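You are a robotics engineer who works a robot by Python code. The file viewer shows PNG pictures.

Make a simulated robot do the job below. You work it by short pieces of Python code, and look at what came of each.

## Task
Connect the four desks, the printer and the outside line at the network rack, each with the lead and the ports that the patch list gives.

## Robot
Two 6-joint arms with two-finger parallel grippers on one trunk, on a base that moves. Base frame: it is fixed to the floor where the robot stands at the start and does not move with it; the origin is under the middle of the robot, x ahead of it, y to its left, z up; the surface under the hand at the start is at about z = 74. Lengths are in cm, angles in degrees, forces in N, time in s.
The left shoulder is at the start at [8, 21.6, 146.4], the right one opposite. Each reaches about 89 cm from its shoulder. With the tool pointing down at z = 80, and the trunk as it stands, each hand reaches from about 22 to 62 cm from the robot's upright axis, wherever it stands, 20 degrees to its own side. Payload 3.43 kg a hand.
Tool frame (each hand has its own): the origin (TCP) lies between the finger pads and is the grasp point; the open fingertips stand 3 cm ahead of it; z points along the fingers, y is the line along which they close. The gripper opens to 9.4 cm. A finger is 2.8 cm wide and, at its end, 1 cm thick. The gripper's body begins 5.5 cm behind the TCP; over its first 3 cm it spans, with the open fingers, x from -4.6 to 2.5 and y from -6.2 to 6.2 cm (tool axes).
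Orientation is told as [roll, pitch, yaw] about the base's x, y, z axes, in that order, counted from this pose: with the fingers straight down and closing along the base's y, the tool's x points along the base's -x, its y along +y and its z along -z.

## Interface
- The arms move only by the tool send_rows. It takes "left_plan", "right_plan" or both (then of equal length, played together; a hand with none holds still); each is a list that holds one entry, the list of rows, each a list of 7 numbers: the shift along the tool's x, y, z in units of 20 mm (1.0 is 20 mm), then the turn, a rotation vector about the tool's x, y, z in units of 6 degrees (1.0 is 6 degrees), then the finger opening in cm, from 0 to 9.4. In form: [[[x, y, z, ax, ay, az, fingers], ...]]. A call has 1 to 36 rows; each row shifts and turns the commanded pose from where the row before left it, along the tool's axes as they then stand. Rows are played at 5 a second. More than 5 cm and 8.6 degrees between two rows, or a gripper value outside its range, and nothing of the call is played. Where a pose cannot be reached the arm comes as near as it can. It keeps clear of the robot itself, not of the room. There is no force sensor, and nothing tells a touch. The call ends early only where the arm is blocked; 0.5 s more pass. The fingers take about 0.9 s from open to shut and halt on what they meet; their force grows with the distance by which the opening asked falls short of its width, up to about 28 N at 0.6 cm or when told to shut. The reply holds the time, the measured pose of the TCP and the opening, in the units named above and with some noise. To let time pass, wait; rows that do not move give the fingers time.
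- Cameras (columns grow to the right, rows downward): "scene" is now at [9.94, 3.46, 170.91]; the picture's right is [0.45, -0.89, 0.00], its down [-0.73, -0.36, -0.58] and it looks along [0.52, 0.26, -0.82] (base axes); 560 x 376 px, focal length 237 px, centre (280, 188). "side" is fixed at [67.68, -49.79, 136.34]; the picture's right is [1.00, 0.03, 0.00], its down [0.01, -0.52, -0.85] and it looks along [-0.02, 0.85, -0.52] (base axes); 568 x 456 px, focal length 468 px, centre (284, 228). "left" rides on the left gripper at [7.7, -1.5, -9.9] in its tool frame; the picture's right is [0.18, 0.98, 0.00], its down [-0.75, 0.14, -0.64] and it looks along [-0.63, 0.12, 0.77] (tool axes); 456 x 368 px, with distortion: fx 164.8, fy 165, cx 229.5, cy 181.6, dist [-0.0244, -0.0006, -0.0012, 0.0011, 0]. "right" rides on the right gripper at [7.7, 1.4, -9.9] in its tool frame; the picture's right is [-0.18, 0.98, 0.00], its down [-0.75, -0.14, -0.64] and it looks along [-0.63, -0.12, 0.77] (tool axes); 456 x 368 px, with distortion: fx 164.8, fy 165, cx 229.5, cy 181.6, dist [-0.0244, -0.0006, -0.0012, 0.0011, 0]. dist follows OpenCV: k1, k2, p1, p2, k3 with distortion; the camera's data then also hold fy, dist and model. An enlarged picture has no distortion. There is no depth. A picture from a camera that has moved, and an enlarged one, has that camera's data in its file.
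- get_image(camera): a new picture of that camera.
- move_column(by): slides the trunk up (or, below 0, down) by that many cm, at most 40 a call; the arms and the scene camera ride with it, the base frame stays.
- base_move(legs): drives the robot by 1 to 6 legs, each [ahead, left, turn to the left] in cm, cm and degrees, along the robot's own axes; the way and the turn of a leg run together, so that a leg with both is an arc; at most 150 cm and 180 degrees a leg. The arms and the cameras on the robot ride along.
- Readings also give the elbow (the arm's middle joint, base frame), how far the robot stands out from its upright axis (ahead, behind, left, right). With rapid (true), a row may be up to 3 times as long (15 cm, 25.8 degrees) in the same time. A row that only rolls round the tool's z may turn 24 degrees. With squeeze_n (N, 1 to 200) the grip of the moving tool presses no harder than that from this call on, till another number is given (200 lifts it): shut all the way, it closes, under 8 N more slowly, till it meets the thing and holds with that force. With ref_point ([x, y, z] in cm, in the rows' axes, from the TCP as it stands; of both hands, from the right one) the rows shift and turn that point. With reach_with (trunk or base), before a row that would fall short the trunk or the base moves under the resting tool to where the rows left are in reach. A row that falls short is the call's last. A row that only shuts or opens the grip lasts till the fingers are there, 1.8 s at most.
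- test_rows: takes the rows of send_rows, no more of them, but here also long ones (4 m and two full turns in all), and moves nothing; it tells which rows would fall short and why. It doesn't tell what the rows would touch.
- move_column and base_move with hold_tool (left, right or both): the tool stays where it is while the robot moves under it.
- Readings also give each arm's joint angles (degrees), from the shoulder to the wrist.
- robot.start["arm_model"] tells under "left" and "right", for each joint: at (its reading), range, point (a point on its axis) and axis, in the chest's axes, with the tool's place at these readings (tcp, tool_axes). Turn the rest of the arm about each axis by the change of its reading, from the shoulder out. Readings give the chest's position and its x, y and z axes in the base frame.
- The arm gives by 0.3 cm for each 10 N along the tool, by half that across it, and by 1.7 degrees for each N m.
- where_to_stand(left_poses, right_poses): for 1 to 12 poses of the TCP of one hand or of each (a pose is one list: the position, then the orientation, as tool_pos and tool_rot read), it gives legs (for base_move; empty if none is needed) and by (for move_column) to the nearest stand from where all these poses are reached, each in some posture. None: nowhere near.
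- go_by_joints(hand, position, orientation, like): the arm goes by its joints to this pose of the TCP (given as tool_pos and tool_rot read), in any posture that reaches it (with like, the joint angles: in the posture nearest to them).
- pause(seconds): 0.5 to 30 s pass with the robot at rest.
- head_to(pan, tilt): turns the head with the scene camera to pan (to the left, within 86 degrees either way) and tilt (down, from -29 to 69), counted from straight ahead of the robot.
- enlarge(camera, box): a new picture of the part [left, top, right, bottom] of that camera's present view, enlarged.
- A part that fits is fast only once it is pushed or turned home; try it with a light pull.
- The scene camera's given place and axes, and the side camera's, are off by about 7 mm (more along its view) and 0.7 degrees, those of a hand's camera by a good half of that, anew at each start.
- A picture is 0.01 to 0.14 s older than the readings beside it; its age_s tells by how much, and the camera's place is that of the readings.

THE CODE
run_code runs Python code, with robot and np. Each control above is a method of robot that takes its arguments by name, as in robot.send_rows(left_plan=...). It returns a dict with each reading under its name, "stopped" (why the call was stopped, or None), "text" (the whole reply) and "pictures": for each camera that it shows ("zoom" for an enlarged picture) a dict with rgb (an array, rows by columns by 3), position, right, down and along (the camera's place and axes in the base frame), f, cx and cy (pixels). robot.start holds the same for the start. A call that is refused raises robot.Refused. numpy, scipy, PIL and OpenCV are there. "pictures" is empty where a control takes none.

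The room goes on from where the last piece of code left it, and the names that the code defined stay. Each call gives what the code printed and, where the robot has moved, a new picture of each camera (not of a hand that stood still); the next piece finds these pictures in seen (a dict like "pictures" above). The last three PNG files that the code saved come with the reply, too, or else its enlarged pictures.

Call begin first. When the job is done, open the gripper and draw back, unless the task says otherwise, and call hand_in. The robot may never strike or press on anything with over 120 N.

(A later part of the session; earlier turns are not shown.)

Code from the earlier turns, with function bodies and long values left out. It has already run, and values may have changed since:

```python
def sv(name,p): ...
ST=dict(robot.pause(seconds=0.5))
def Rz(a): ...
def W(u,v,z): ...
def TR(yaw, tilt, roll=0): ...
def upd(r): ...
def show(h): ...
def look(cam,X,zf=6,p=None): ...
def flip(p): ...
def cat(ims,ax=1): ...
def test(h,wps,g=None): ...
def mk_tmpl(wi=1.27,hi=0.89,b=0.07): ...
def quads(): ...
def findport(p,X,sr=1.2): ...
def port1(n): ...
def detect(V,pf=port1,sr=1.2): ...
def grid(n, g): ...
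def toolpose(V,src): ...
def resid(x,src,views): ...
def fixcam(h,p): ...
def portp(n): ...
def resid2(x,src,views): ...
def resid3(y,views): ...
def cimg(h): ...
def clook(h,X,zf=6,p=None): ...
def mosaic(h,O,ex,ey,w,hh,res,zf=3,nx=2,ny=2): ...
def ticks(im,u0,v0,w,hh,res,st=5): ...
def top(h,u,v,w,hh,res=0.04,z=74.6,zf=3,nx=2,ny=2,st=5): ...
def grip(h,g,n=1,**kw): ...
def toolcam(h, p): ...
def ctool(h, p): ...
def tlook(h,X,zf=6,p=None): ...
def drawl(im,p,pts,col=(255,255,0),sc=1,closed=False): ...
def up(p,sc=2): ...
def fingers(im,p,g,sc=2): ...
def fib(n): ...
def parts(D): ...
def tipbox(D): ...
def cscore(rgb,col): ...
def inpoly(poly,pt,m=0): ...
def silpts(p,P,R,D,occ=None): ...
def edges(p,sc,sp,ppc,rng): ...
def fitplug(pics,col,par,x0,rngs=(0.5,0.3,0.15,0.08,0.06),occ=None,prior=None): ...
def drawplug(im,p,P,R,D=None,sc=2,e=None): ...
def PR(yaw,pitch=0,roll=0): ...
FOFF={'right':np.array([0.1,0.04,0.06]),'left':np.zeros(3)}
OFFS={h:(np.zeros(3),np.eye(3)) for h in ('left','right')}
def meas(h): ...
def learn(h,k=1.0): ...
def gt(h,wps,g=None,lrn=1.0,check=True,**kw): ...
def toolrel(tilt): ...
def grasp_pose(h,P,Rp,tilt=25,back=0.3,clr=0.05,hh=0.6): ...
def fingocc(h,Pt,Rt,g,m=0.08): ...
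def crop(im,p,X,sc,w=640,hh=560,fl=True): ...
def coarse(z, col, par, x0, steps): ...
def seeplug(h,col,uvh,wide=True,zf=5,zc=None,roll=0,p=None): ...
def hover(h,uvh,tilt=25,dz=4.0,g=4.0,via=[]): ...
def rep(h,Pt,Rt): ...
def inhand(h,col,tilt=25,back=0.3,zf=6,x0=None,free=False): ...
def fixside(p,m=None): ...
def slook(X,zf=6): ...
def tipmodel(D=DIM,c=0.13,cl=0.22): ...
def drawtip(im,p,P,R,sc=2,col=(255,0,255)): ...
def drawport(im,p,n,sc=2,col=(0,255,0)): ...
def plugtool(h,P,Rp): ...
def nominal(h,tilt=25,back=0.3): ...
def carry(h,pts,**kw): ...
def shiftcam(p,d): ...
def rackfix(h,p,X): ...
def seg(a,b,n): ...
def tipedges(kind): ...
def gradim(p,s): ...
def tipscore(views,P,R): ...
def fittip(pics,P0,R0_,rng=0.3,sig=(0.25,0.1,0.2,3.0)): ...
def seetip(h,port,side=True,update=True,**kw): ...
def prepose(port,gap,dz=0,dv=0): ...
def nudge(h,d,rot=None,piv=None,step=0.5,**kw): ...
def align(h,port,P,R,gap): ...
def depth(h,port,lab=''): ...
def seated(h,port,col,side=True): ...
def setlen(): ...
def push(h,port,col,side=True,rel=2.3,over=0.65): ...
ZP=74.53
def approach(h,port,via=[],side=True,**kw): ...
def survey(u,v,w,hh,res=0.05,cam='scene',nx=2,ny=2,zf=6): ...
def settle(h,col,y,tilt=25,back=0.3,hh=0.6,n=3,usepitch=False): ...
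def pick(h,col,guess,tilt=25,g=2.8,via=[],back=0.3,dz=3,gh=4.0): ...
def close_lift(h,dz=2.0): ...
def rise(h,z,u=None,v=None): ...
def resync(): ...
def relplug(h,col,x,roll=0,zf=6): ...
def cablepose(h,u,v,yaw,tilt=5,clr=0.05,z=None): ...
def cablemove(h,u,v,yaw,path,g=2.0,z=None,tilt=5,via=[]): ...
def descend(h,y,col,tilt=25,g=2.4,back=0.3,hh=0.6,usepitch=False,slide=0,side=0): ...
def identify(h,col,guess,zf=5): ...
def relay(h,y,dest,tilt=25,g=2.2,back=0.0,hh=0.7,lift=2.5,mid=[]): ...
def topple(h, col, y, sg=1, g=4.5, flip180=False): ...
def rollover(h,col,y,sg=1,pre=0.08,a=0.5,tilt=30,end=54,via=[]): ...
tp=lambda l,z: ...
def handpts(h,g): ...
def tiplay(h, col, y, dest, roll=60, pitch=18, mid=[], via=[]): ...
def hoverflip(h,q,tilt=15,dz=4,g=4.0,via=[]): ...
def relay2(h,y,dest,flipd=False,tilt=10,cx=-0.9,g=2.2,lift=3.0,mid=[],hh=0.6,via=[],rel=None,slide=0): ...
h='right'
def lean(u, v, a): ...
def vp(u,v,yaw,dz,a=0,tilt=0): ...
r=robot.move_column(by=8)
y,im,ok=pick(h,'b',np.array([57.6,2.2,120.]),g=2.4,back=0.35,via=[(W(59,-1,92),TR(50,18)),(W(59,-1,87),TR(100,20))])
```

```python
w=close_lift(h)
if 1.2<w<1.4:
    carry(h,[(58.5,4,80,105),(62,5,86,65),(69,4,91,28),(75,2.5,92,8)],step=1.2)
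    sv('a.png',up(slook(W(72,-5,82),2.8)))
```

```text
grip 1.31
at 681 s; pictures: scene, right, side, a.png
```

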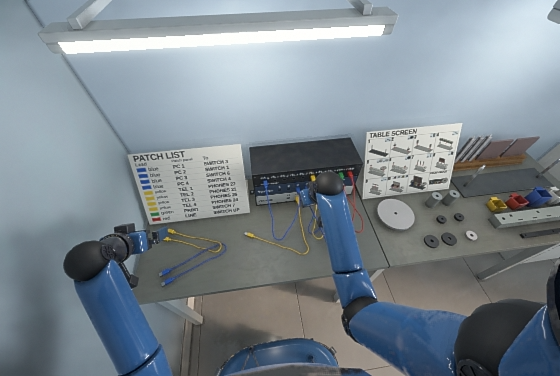

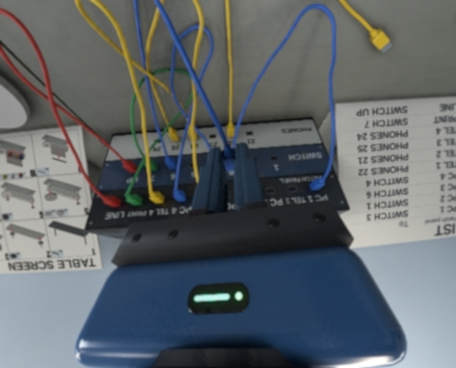

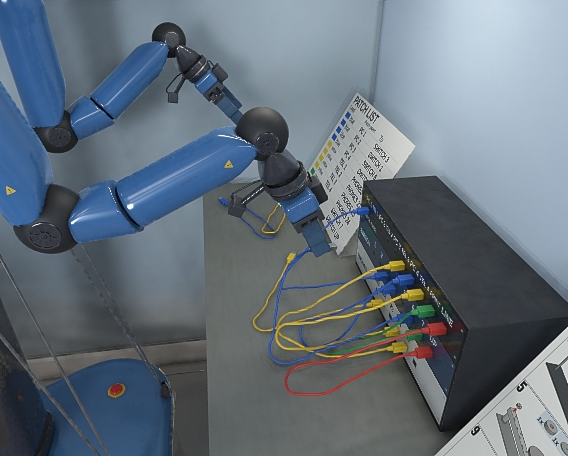

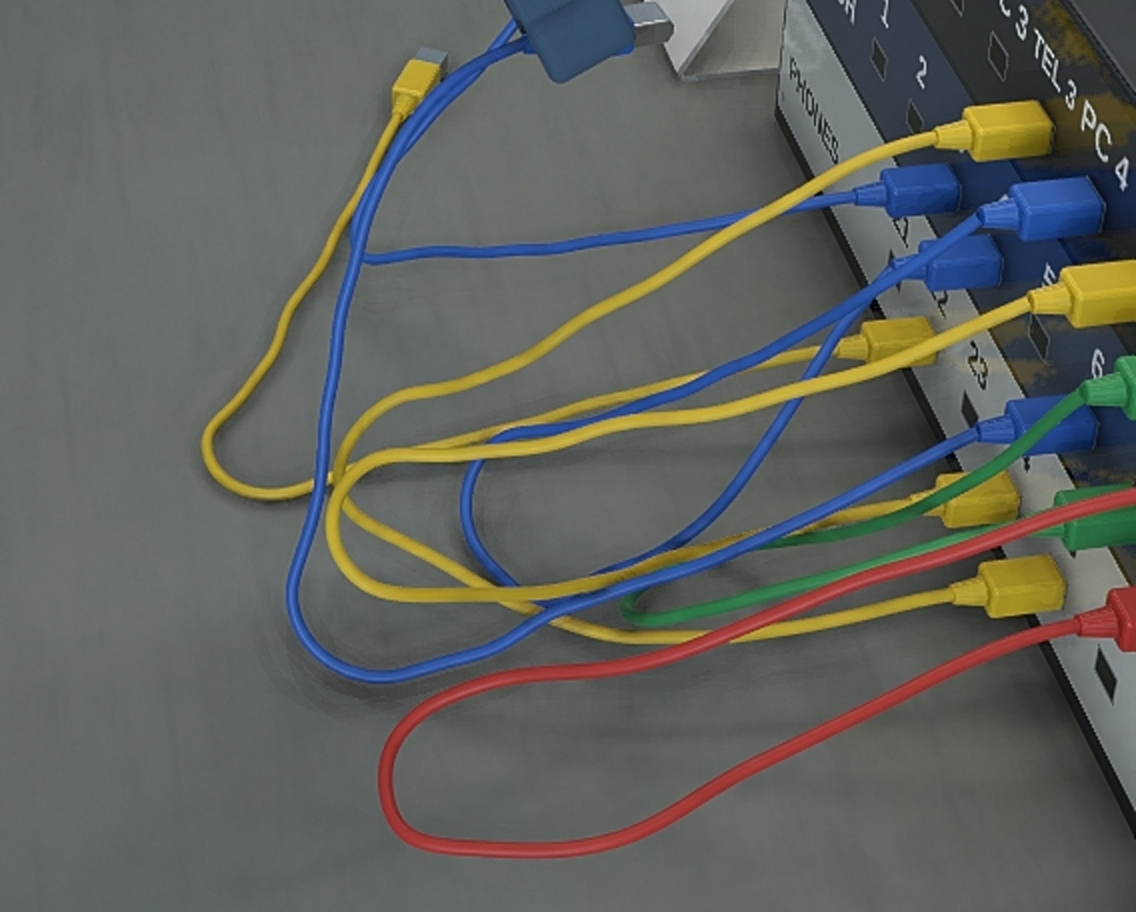

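```python
im2=approach(h,'PC3',via=[(80,2,91.5,2)])
sv('a.png',im2)
```

```text
ports 5 0.07 camfix [ 0.08  0.01 -0.01] | fit [ 0.03 -0.02  0.02  0.22] 54.8 | tip-port [-0.75  0.06  0.03] yaw,pitch,roll [-0.21  0.14 -0.02]
 ports 4 0.09 camfix [ 0.15 -0.07  0.06] | fit [-0.02 -0.04  0.02 -0.29] 56.1 | tip-port [-0.69  0.02 -0.01] yaw,pitch,roll [-0.14 -0.3  -0.06]
at 683 s; pictures: scene, right, side, a.png
```

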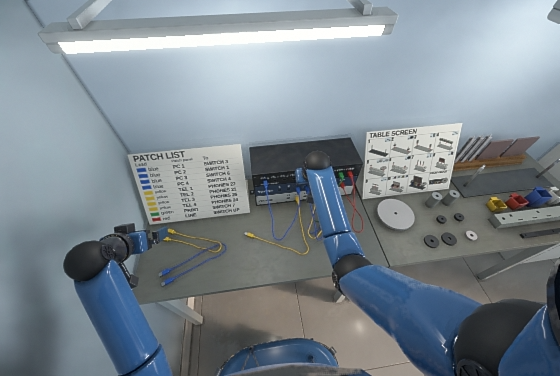

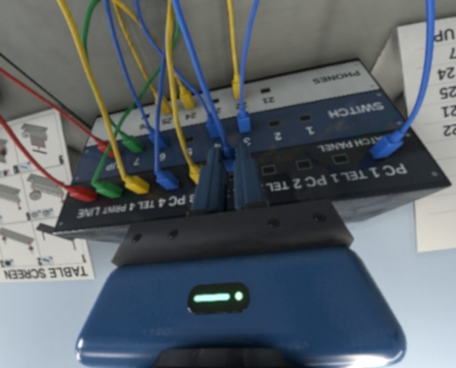

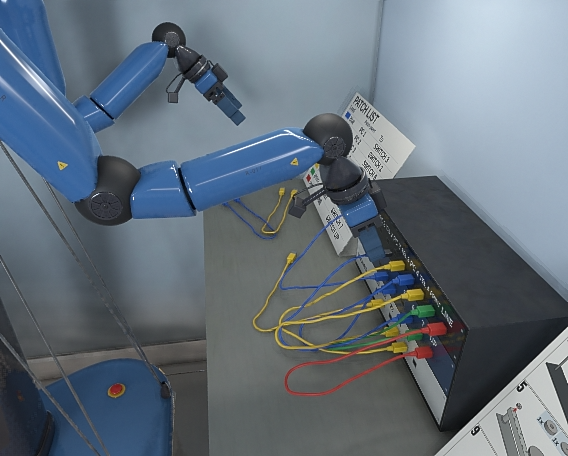

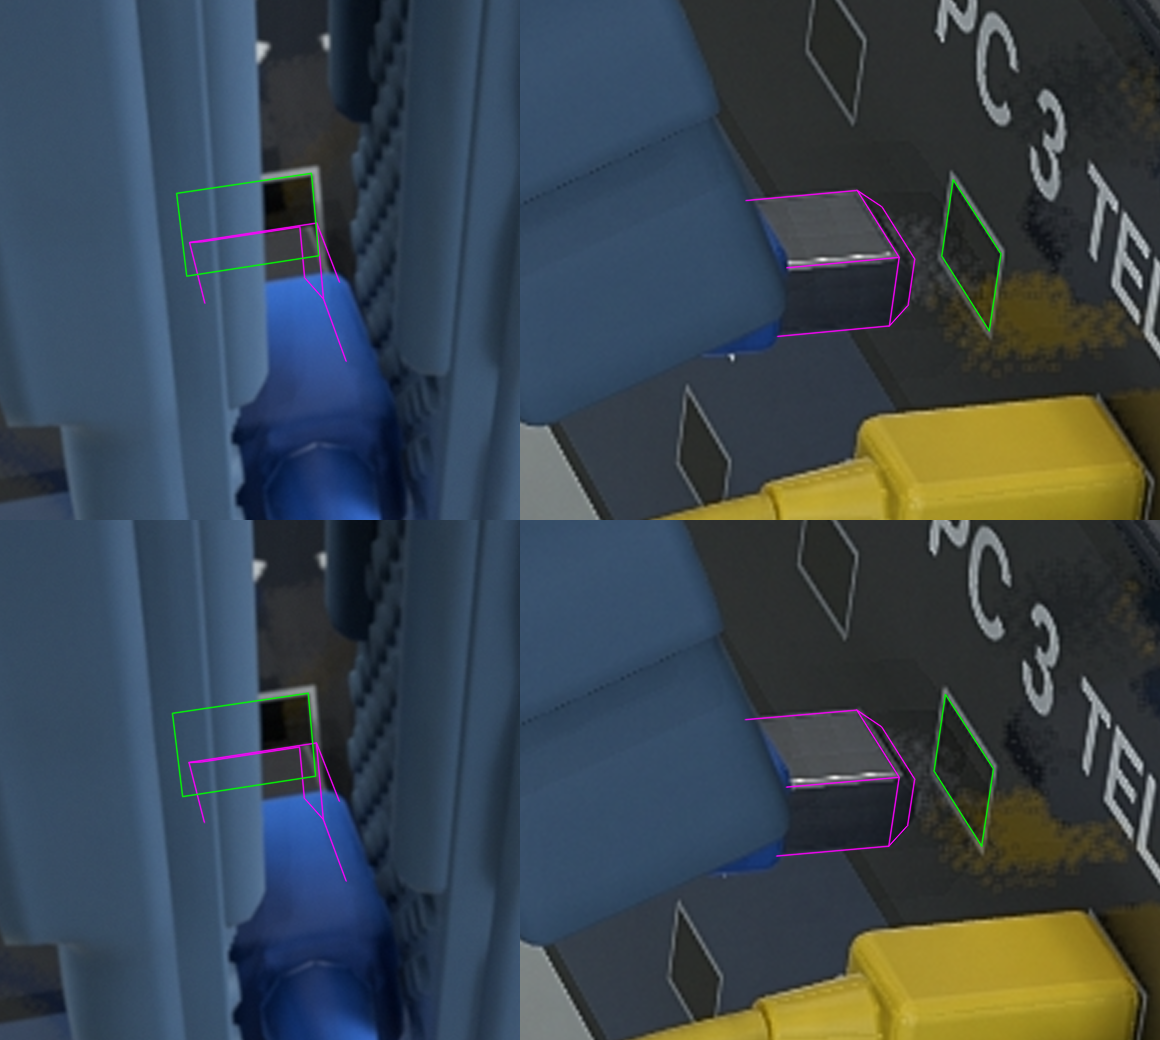

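```python
im3=push(h,'PC3','b',rel=2.1)
sv('a.png',im3); sv('b.png',up(slook(W(76,-4,82),3.2)))
```

```text
start shoulder-port [-2.04  0.03 -0.01] [-0.14 -0.3  -0.06] n 4 grip 1.31
  cmd -0.85 shoulder-port [-1.01 -0.05  0.07] [-0.09 -0.67 -0.09] n 3 grip 1.31
  cmd 0.65 shoulder-port [-0.05 -0.03  0.05] [-0.2  -1.09 -0.15] n 3 grip 1.31
  pull -0.38 shoulder-port [-0.04 -0.03  0.03] [-0.25 -0.08 -0.15] n 3 grip 1.31
 seated PC3 [ 0.02  0.01  0.02 -0.15] 0.006 [(84, 84), (101, 101)]
at 691 s; pictures: scene, right, side, a.png, b.png
```

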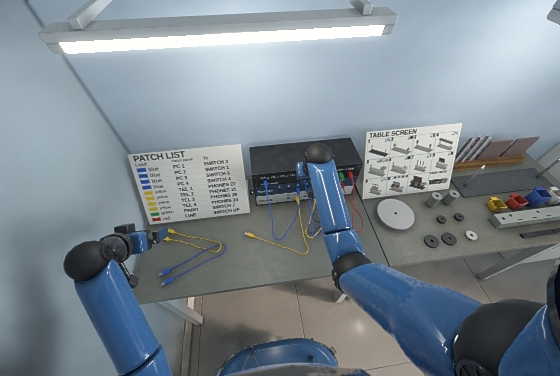

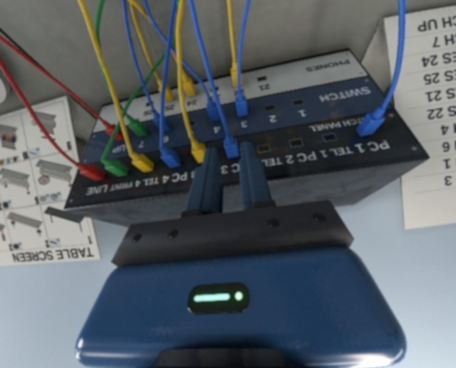

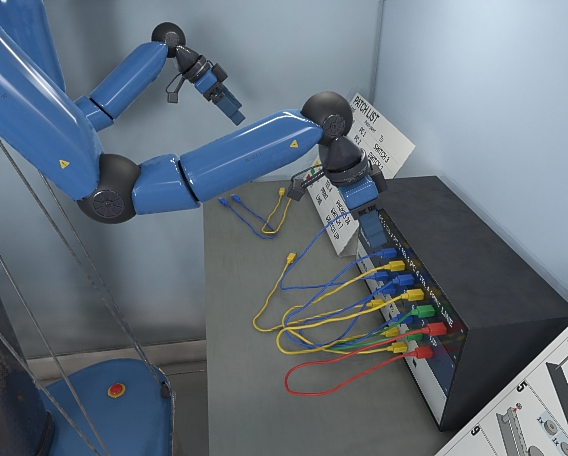

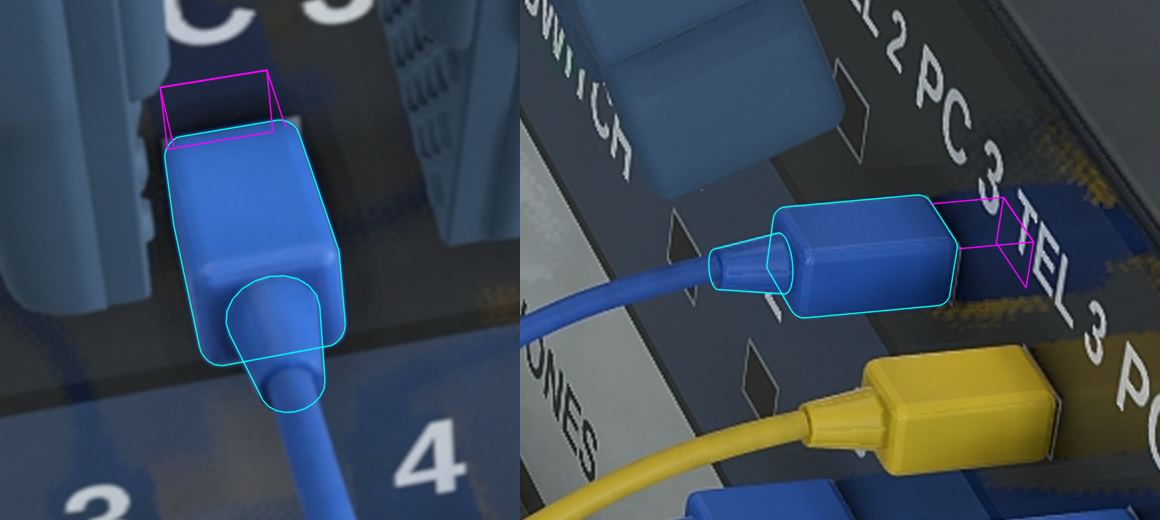

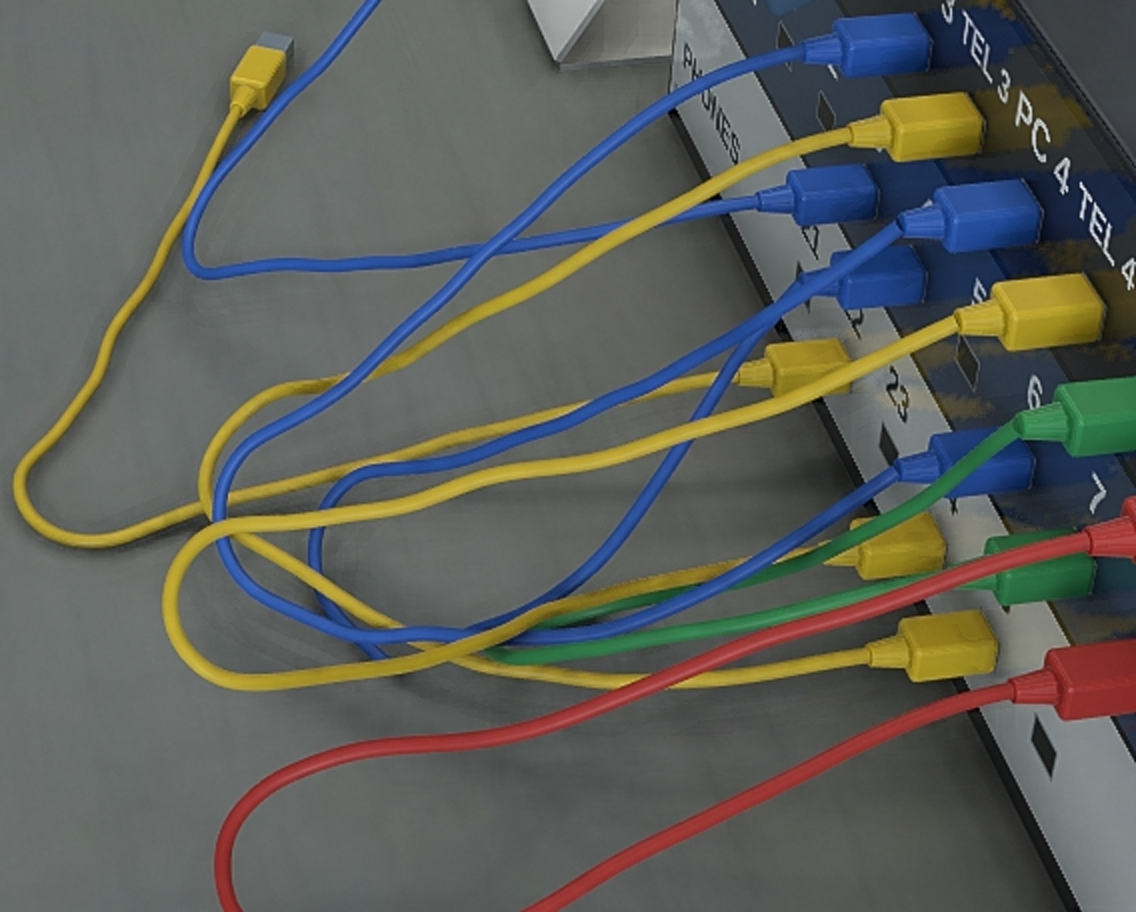

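```python
gt(h,[(W(76,4,101),TR(0,25)),(W(66,20,102),TR(0,22))],g=9.0)
r=robot.move_column(by=-8); upd(r); resync(); show(h); show('left')
gt(h,[(W(65,30,91),TR(10,20))],g=9.0)
im,zs=top(h,69,42,50,32,res=0.04,nx=3,ny=2)
im2,zs2=top('left',69,42,50,32,res=0.04,nx=3,ny=2)
sv('a.png',im); sv('b.png',im2); print(OFFS['left'],FOFF)
```

```text
right uvz [65.78 19.95 94.03] rpy [ -0.1 -22.1   0.3] g 8.94 q [-31.5, 15.2, 0.0, 112.8, -12.1, -108.6, 25.9]
left uvz [61.96 52.72 94.16] rpy [ -0.3 -40.2   0.4] g 9.42 q [23.2, -5.9, 0.0, 132.5, 14.9, -88.9, -18.5]
(array([0., 0., 0.]), array([[1., 0., 0.],
       [0., 1., 0.],
       [0., 0., 1.]])) {'right': array([0.1 , 0.04, 0.06]), 'left': array([0., 0., 0.])}
at 697 s; pictures: scene, right, left, side, a.png, b.png
```

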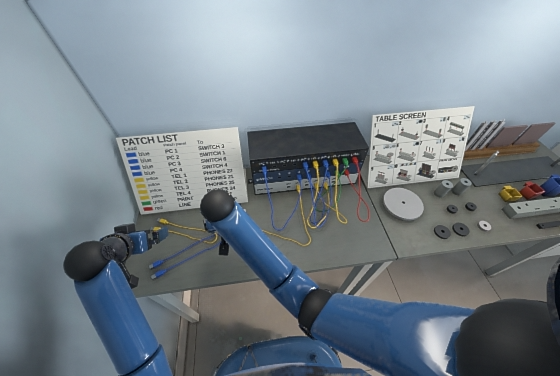

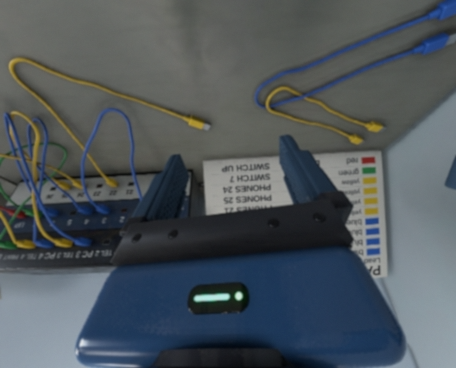

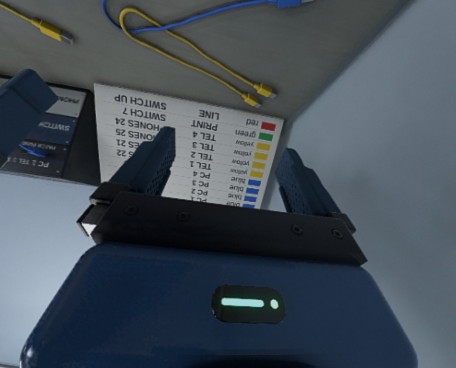

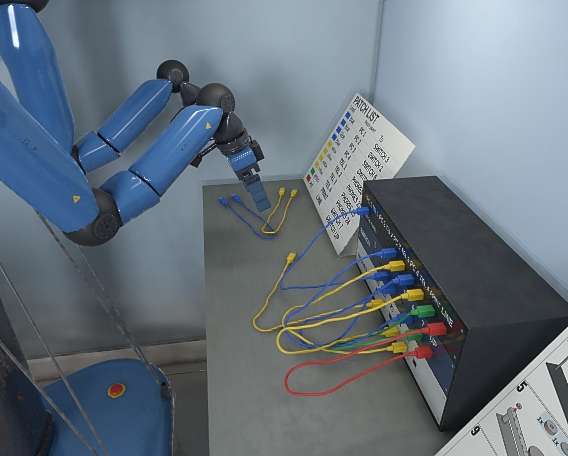

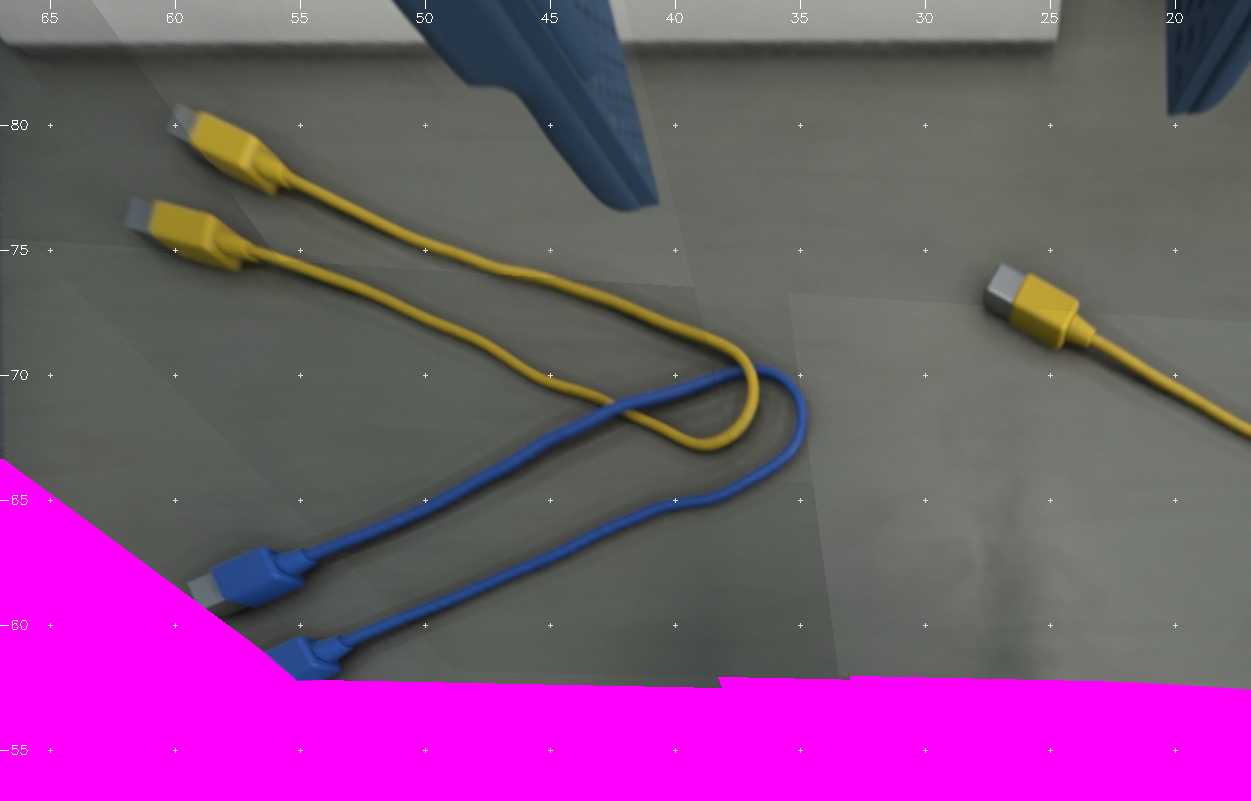

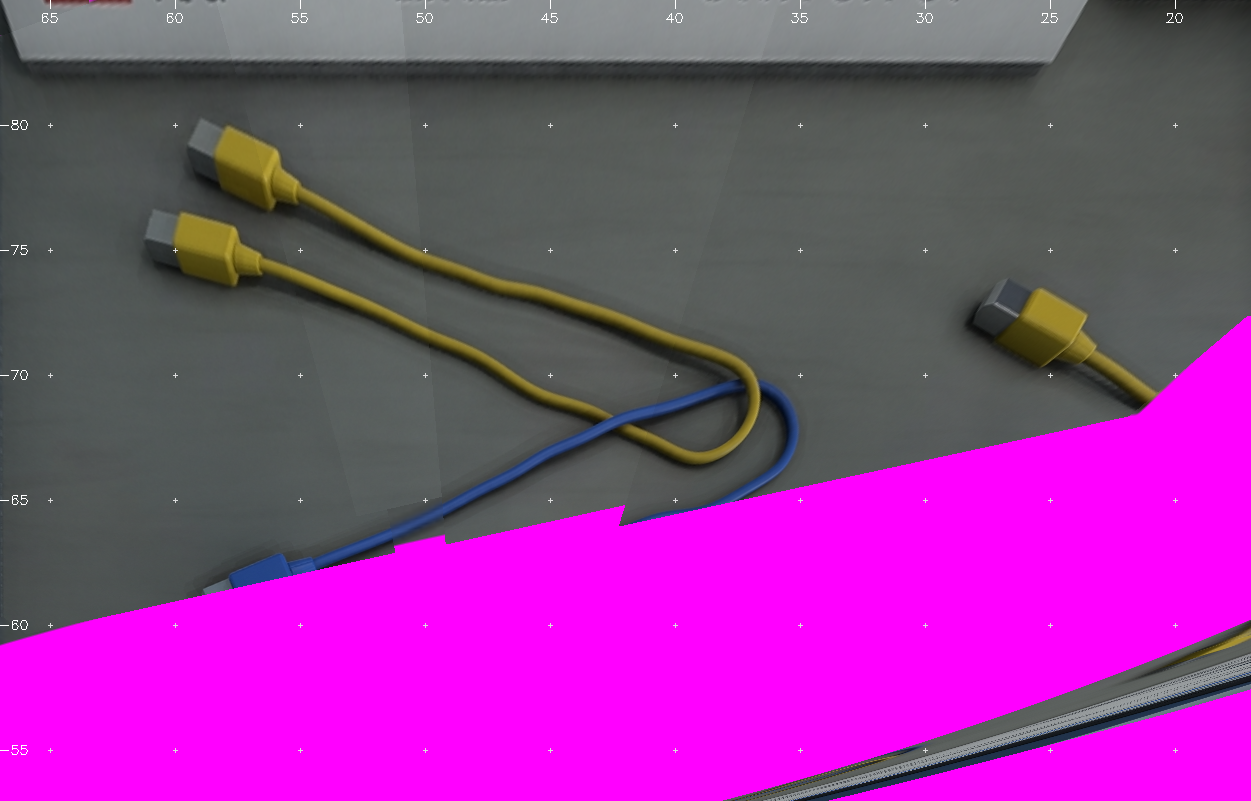

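```python
gt('left',[(W(58,57,94),TR(0,35))],lrn=0); show('left')
Pg,Rg=cablepose(h,72.55,41.3,68,8)
w=[(W(68,35,88),TR(50,15)),(Pg+[0,0,3.5],Rg)]
t=test(h,w+[(Pg,Rg)],2.0); print(t['text'][:500])
if 'every row is in reach' in t['text']:
    gt(h,w,g=2.0); grip(h,2.0); show(h)
    im,zs=top(h,72,41,14,12,res=0.02,z=74.2,zf=3,nx=1,ny=1,st=1); sv('a.png',im)
```

```text
left uvz [58.06 57.1  94.03] rpy [  0.  -35.2   0.2] g 9.42 q [33.4, -5.5, 0.0, 133.8, 18.7, -97.5, -26.1]
right hand would fall short: row 7 (row 7: the arm is stretched; short by 2.8 cm and 0.0 degrees; the last pose is in reach with the trunk moved by -5.0 cm; with reach_with the robot looks for a place from which the rows are in reach)
at 698 s; pictures: scene, left, side
```

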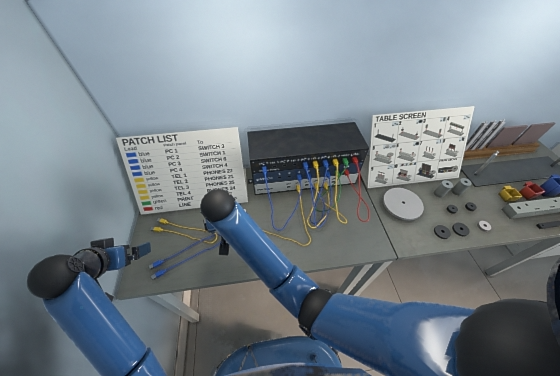

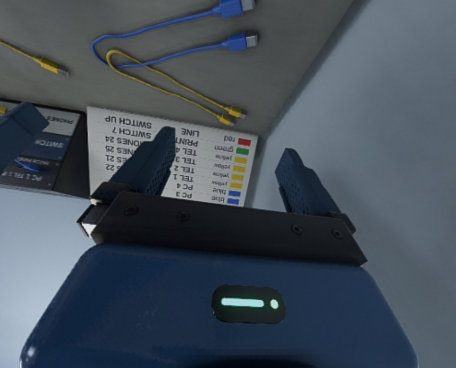

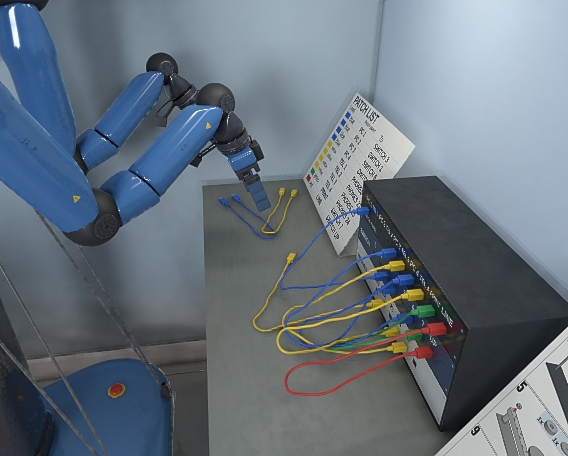

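```python
r=robot.move_column(by=-6); upd(r); resync()
w=[(W(68,35,85),TR(50,15)),(Pg+[0,0,3.5],Rg)]
t=test(h,w+[(Pg,Rg)],2.0); print(t['text'][:500])
if 'every row is in reach' in t['text']:
    gt(h,w,g=2.0); grip(h,2.0); show(h)
    im,zs=top(h,72,41,14,12,res=0.02,z=74.2,zf=3,nx=1,ny=1,st=1); sv('a.png',im)
```

```text
every row is in reach
right uvz [72.52 40.74 80.53] rpy [-0.3 -7.7 68.1] g 1.97 q [-39.3, 50.0, 0.0, 41.1, 3.5, -84.1, -28.4]
at 702 s; pictures: scene, right, left, side, a.png
```

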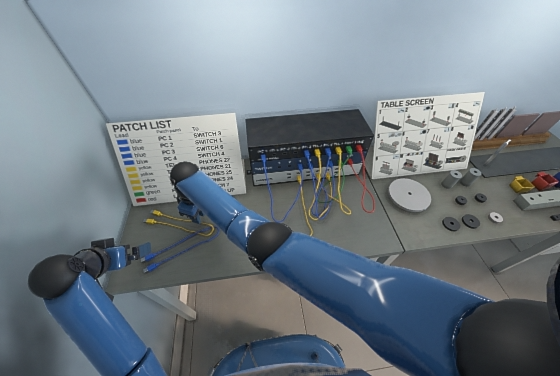

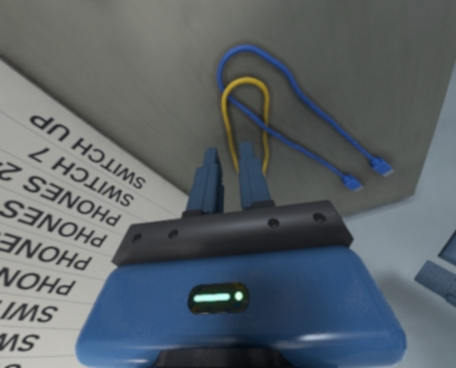

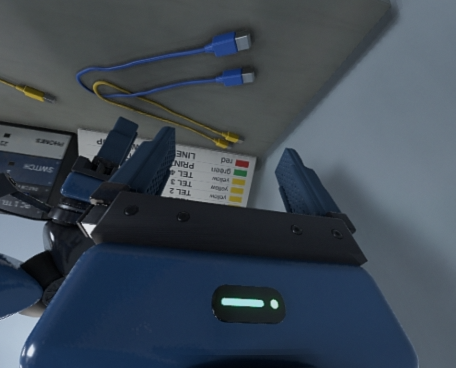

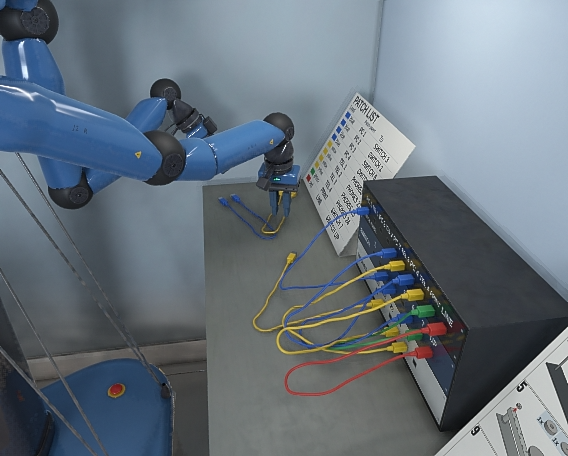

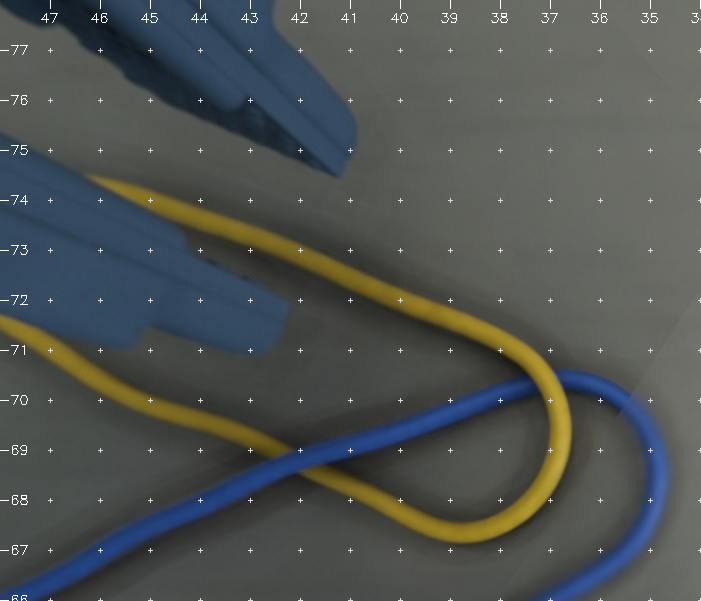

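```python
gt(h,[(Pg,Rg)],step=1.0,lrn=0)
a=flip(clook(h,W(72.5,41,74.3),4))
w=grip(h,0.0); print(w)
if 0.2<w<0.45:
    gt(h,[(Pg+W(-0.3,-0.8,0.8),Rg),(Pg+W(-3.0,-9.5,1.0),Rz(3)@Rg)],step=0.8,lrn=0); show(h)
im2,zs2=top('left',68,44,44,30,res=0.04,nx=3,ny=2)
sv('a.png',a); sv('b.png',im2)
```

```text
0.32
right uvz [69.67 31.59 77.9 ] rpy [-0.1 -8.6 71. ] g 0.3 q [-33.4, 31.6, 0.0, 70.0, 5.1, -94.7, -36.5]
at 707 s; pictures: scene, right, side, a.png, b.png
```

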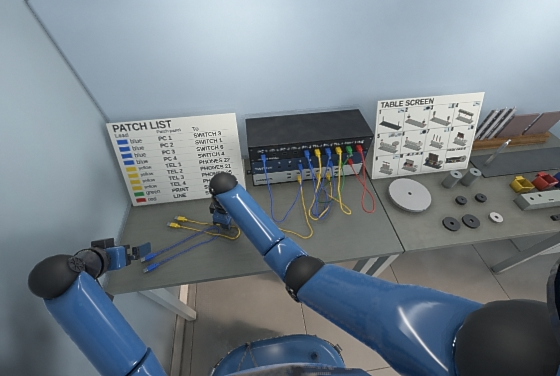

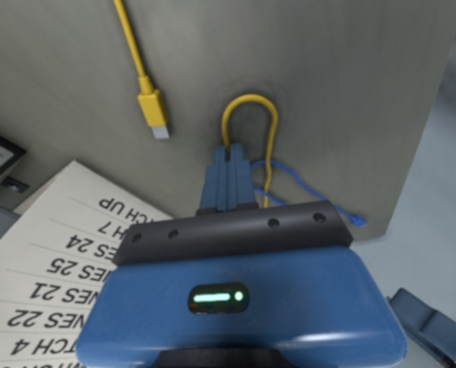

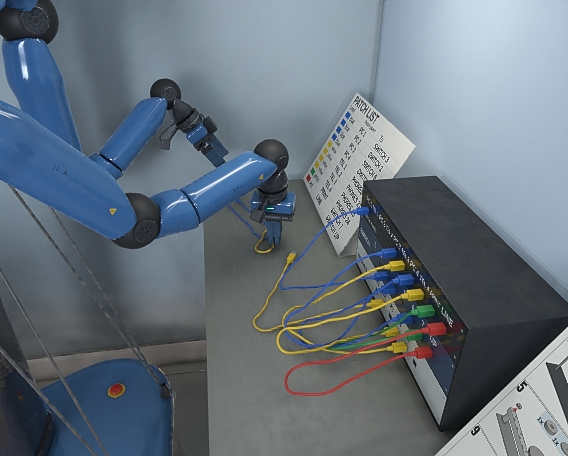

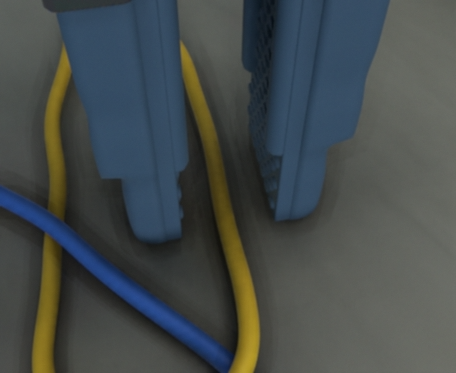

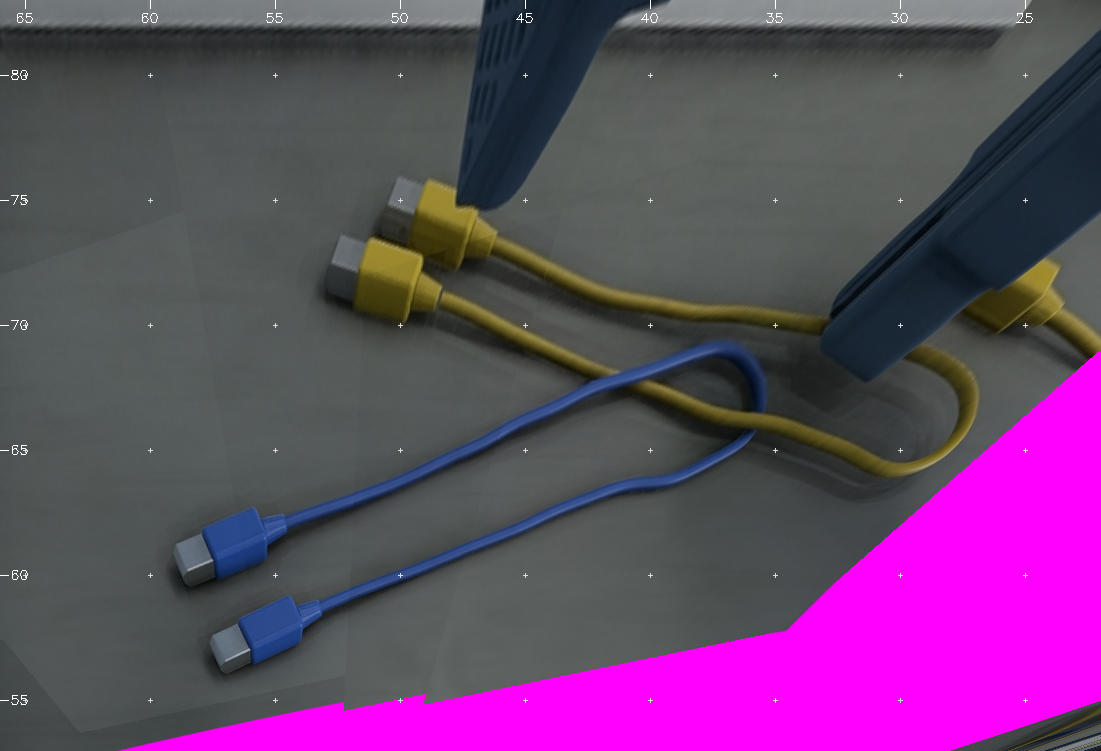

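```python
L='left'
P1,R1=grasp_pose(L,W(61.3,57.6,ZP),PR(110),20,0.35)
w=[(W(60,56,86),TR(55,22)),(P1+[0,0,3.5],R1)]
t=test(L,w+[(P1,R1)],3.4); print(t['text'][:600])
if 'every row is in reach' in t['text']:
    gt(L,w,g=3.4); show(L)
    x,im,yb=seeplug(L,'b',np.array([61.3,57.6,110.])); sv('a.png',im)
    print({k:v for k,v in ST.items() if 'elbow' in k})
```

```text
left hand would fall short: row 9, 10 (row 9: joint 5 at its end (1 is at the shoulder); short by 0.1 cm and 3.0 degrees; another posture of the arm reaches the last pose; with reach_with the robot looks for a place from which the rows are in reach)
at 707 s; pictures: scene, side
```

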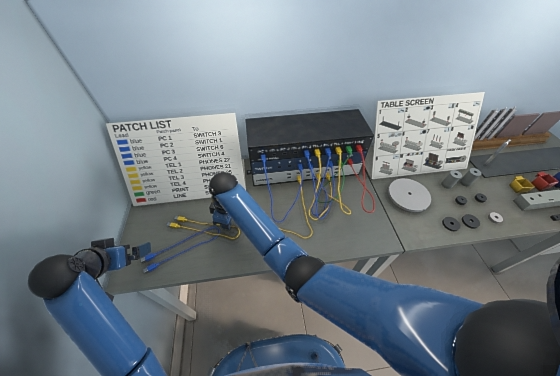

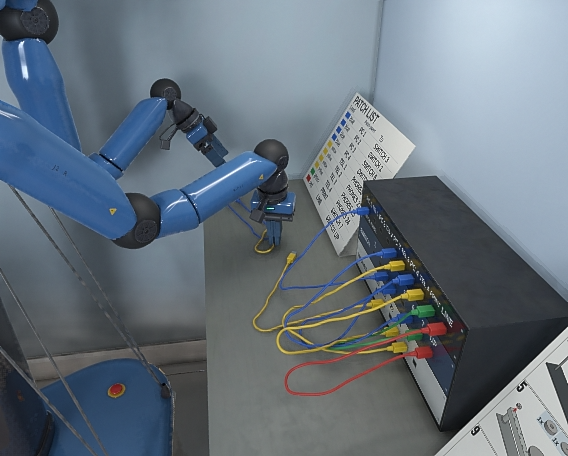

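```python
r=robot.move_column(by=7,hold_tool='right'); upd(r); resync(); show(h); show(L)
w=[(W(60,56,88),TR(55,22)),(P1+[0,0,3.5],R1)]
t=test(L,w+[(P1,R1)],3.4); print(t['text'][:600])
if 'every row is in reach' in t['text']:
    gt(L,w,g=3.4); show(L)
    x,im,yb=seeplug(L,'b',np.array([61.3,57.6,110.])); sv('a.png',im)
    print({k:v for k,v in ST.items() if 'elbow' in k})
```

```text
right uvz [69.71 31.63 77.85] rpy [-0.1 -8.6 71. ] g 0.3 q [-33.4, 32.0, 0.0, 57.2, 5.1, -82.3, -37.5]
left uvz [58.07 57.1  94.86] rpy [  0.2 -35.    0.2] g 9.42 q [33.2, -5.3, 0.0, 133.9, 18.5, -97.7, -25.8]
every row is in reach
left uvz [62.47 55.11 80.85] rpy [  0.1 -20.  109.8] g 3.42 q [8.8, 10.4, 0.0, 93.2, -20.5, -106.4, 95.3]
 plug [ 61.69  57.2  112.79] 0.009 [(97, 97)] | free [ 61.6   57.39 112.94  74.31  -1.03  -0.14] 0.003
{'left_elbow': [25.07, 48.92, 96.28], 'right_elbow': [39.61, 18.53, 102.2]}
at 712 s; pictures: scene, left, side, a.png
```

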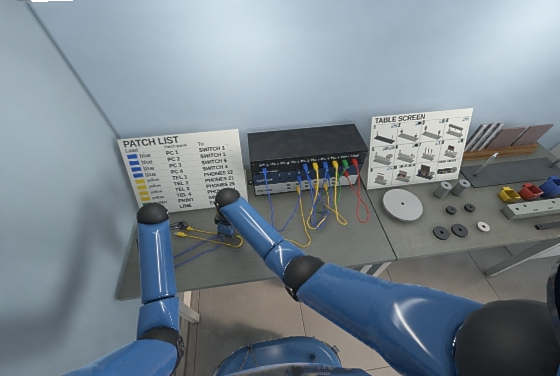

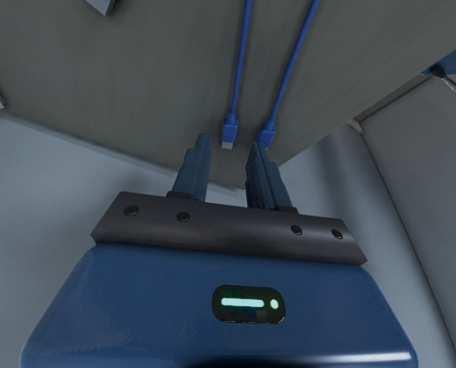

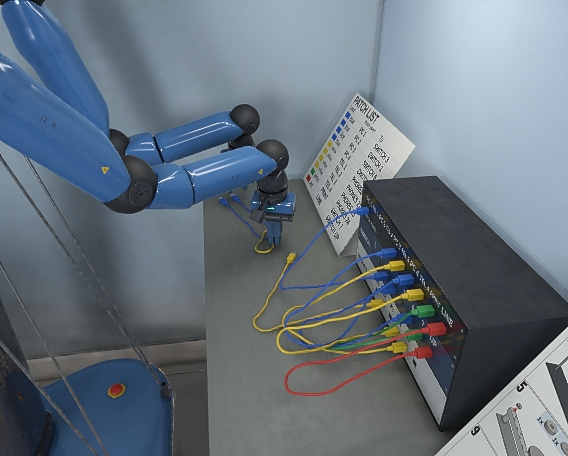

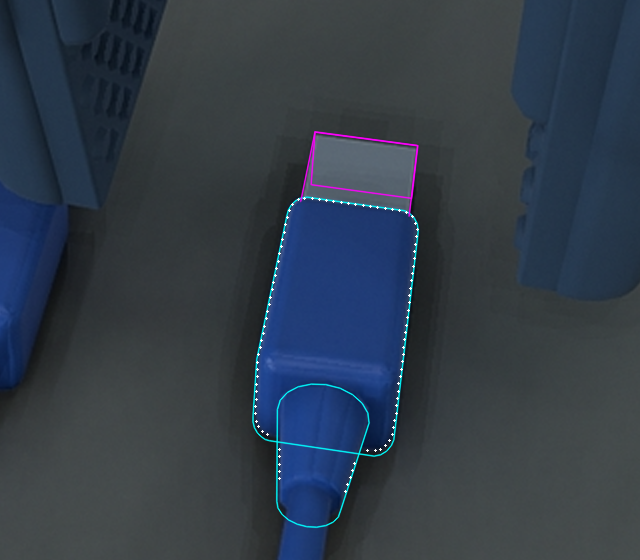

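```python
def lp(u,v,z,yaw,clr=0.25): return grasp_pose(L,W(u,v,z),PR(yaw),20,0.35,clr=clr)
gt(L,[lp(61.6,57.35,ZP+1.8,113)],g=2.8,lrn=0.6); grip(L,2.8)
gt(L,[lp(61.6,57.35,ZP,113)],step=0.7,lrn=0)
a=flip(clook(L,W(62,56.3,74.5),5))
w=grip(L,0.0); print(w)
if 1.2<w<1.4:
    gt(L,[lp(62,57,ZP+3.5,110),lp(68,57,ZP+6.5,90),lp(74.3,55.6,ZP+8,72)],step=1.0,lrn=0); show(L)
sv('a.png',cat([a,slook(W(70,45,77),5)['rgb'][:373]])); sv('b.png',flip(clook(L,W(70,43,75),1.6)))
```

```text
1.29
left uvz [73.47 53.08 85.5 ] rpy [ -0.1 -19.9  72.3] g 1.29 q [5.2, 21.4, 0.0, 86.0, -18.3, -98.5, 62.4]
at 719 s; pictures: scene, left, side, a.png, b.png
```

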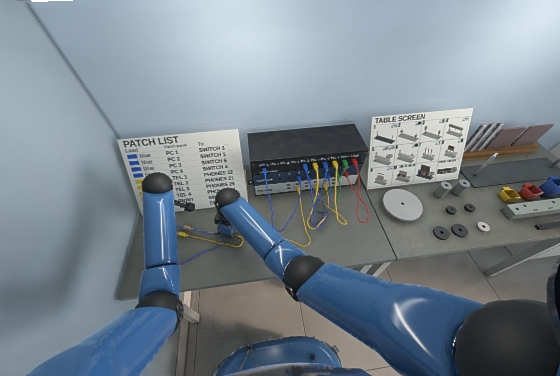

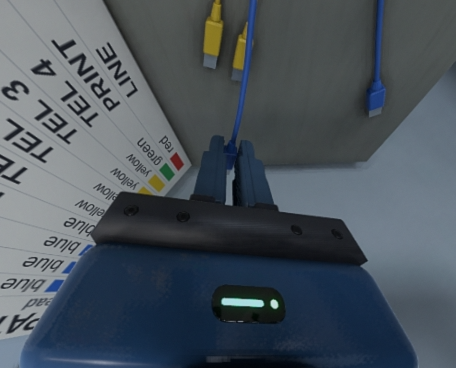

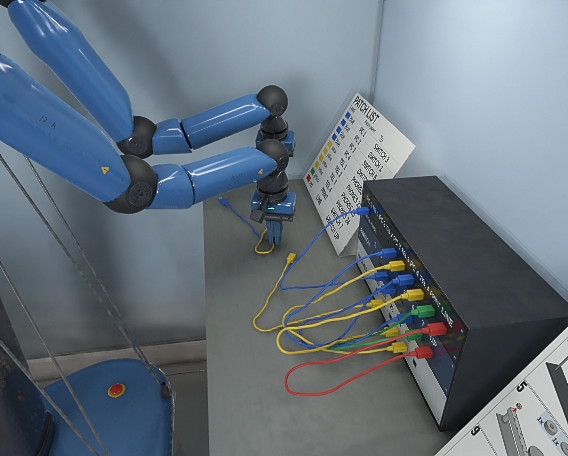

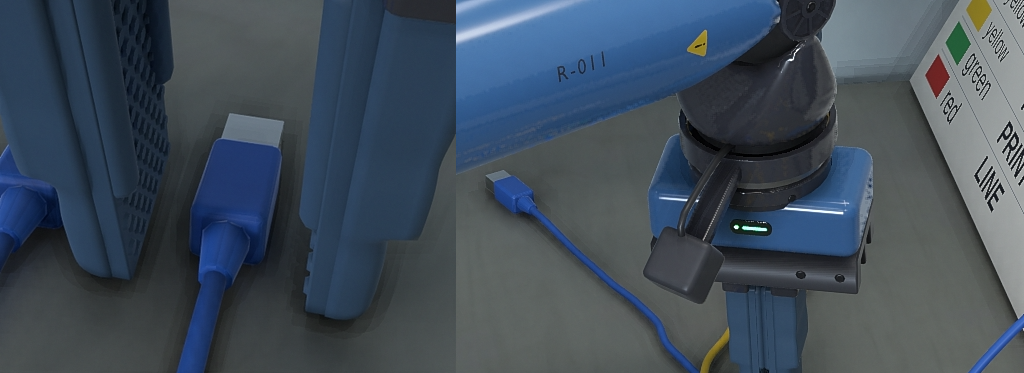

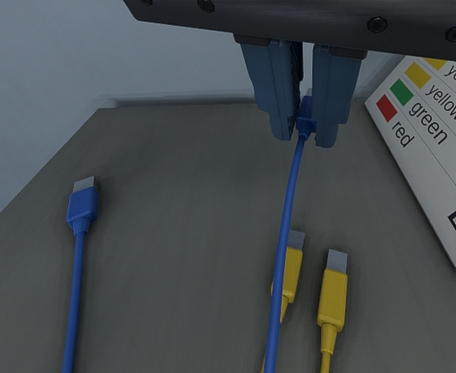

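```python
def yp(u,v,dz,yaw,tilt=8):
    P,R=cablepose(h,u,v,yaw,tilt); return P+[0,0,dz],R
gt(h,[yp(69.3,30.5,4,71,9),yp(68,27,9,72,12),yp(67,24.5,13,73,15)],step=0.8,lrn=0); show(h)
sv('a.png',up(slook(W(68,38,80),3.6))); sv('b.png',up(look('scene',W(68,40,78),4.5)))
```

```text
right uvz [66.95 23.9  90.32] rpy [  0.1 -14.7  72.8] g 0.3 q [-25.6, 21.1, 0.0, 96.5, 11.2, -107.1, -42.4]
at 723 s; pictures: scene, right, side, a.png, b.png
```

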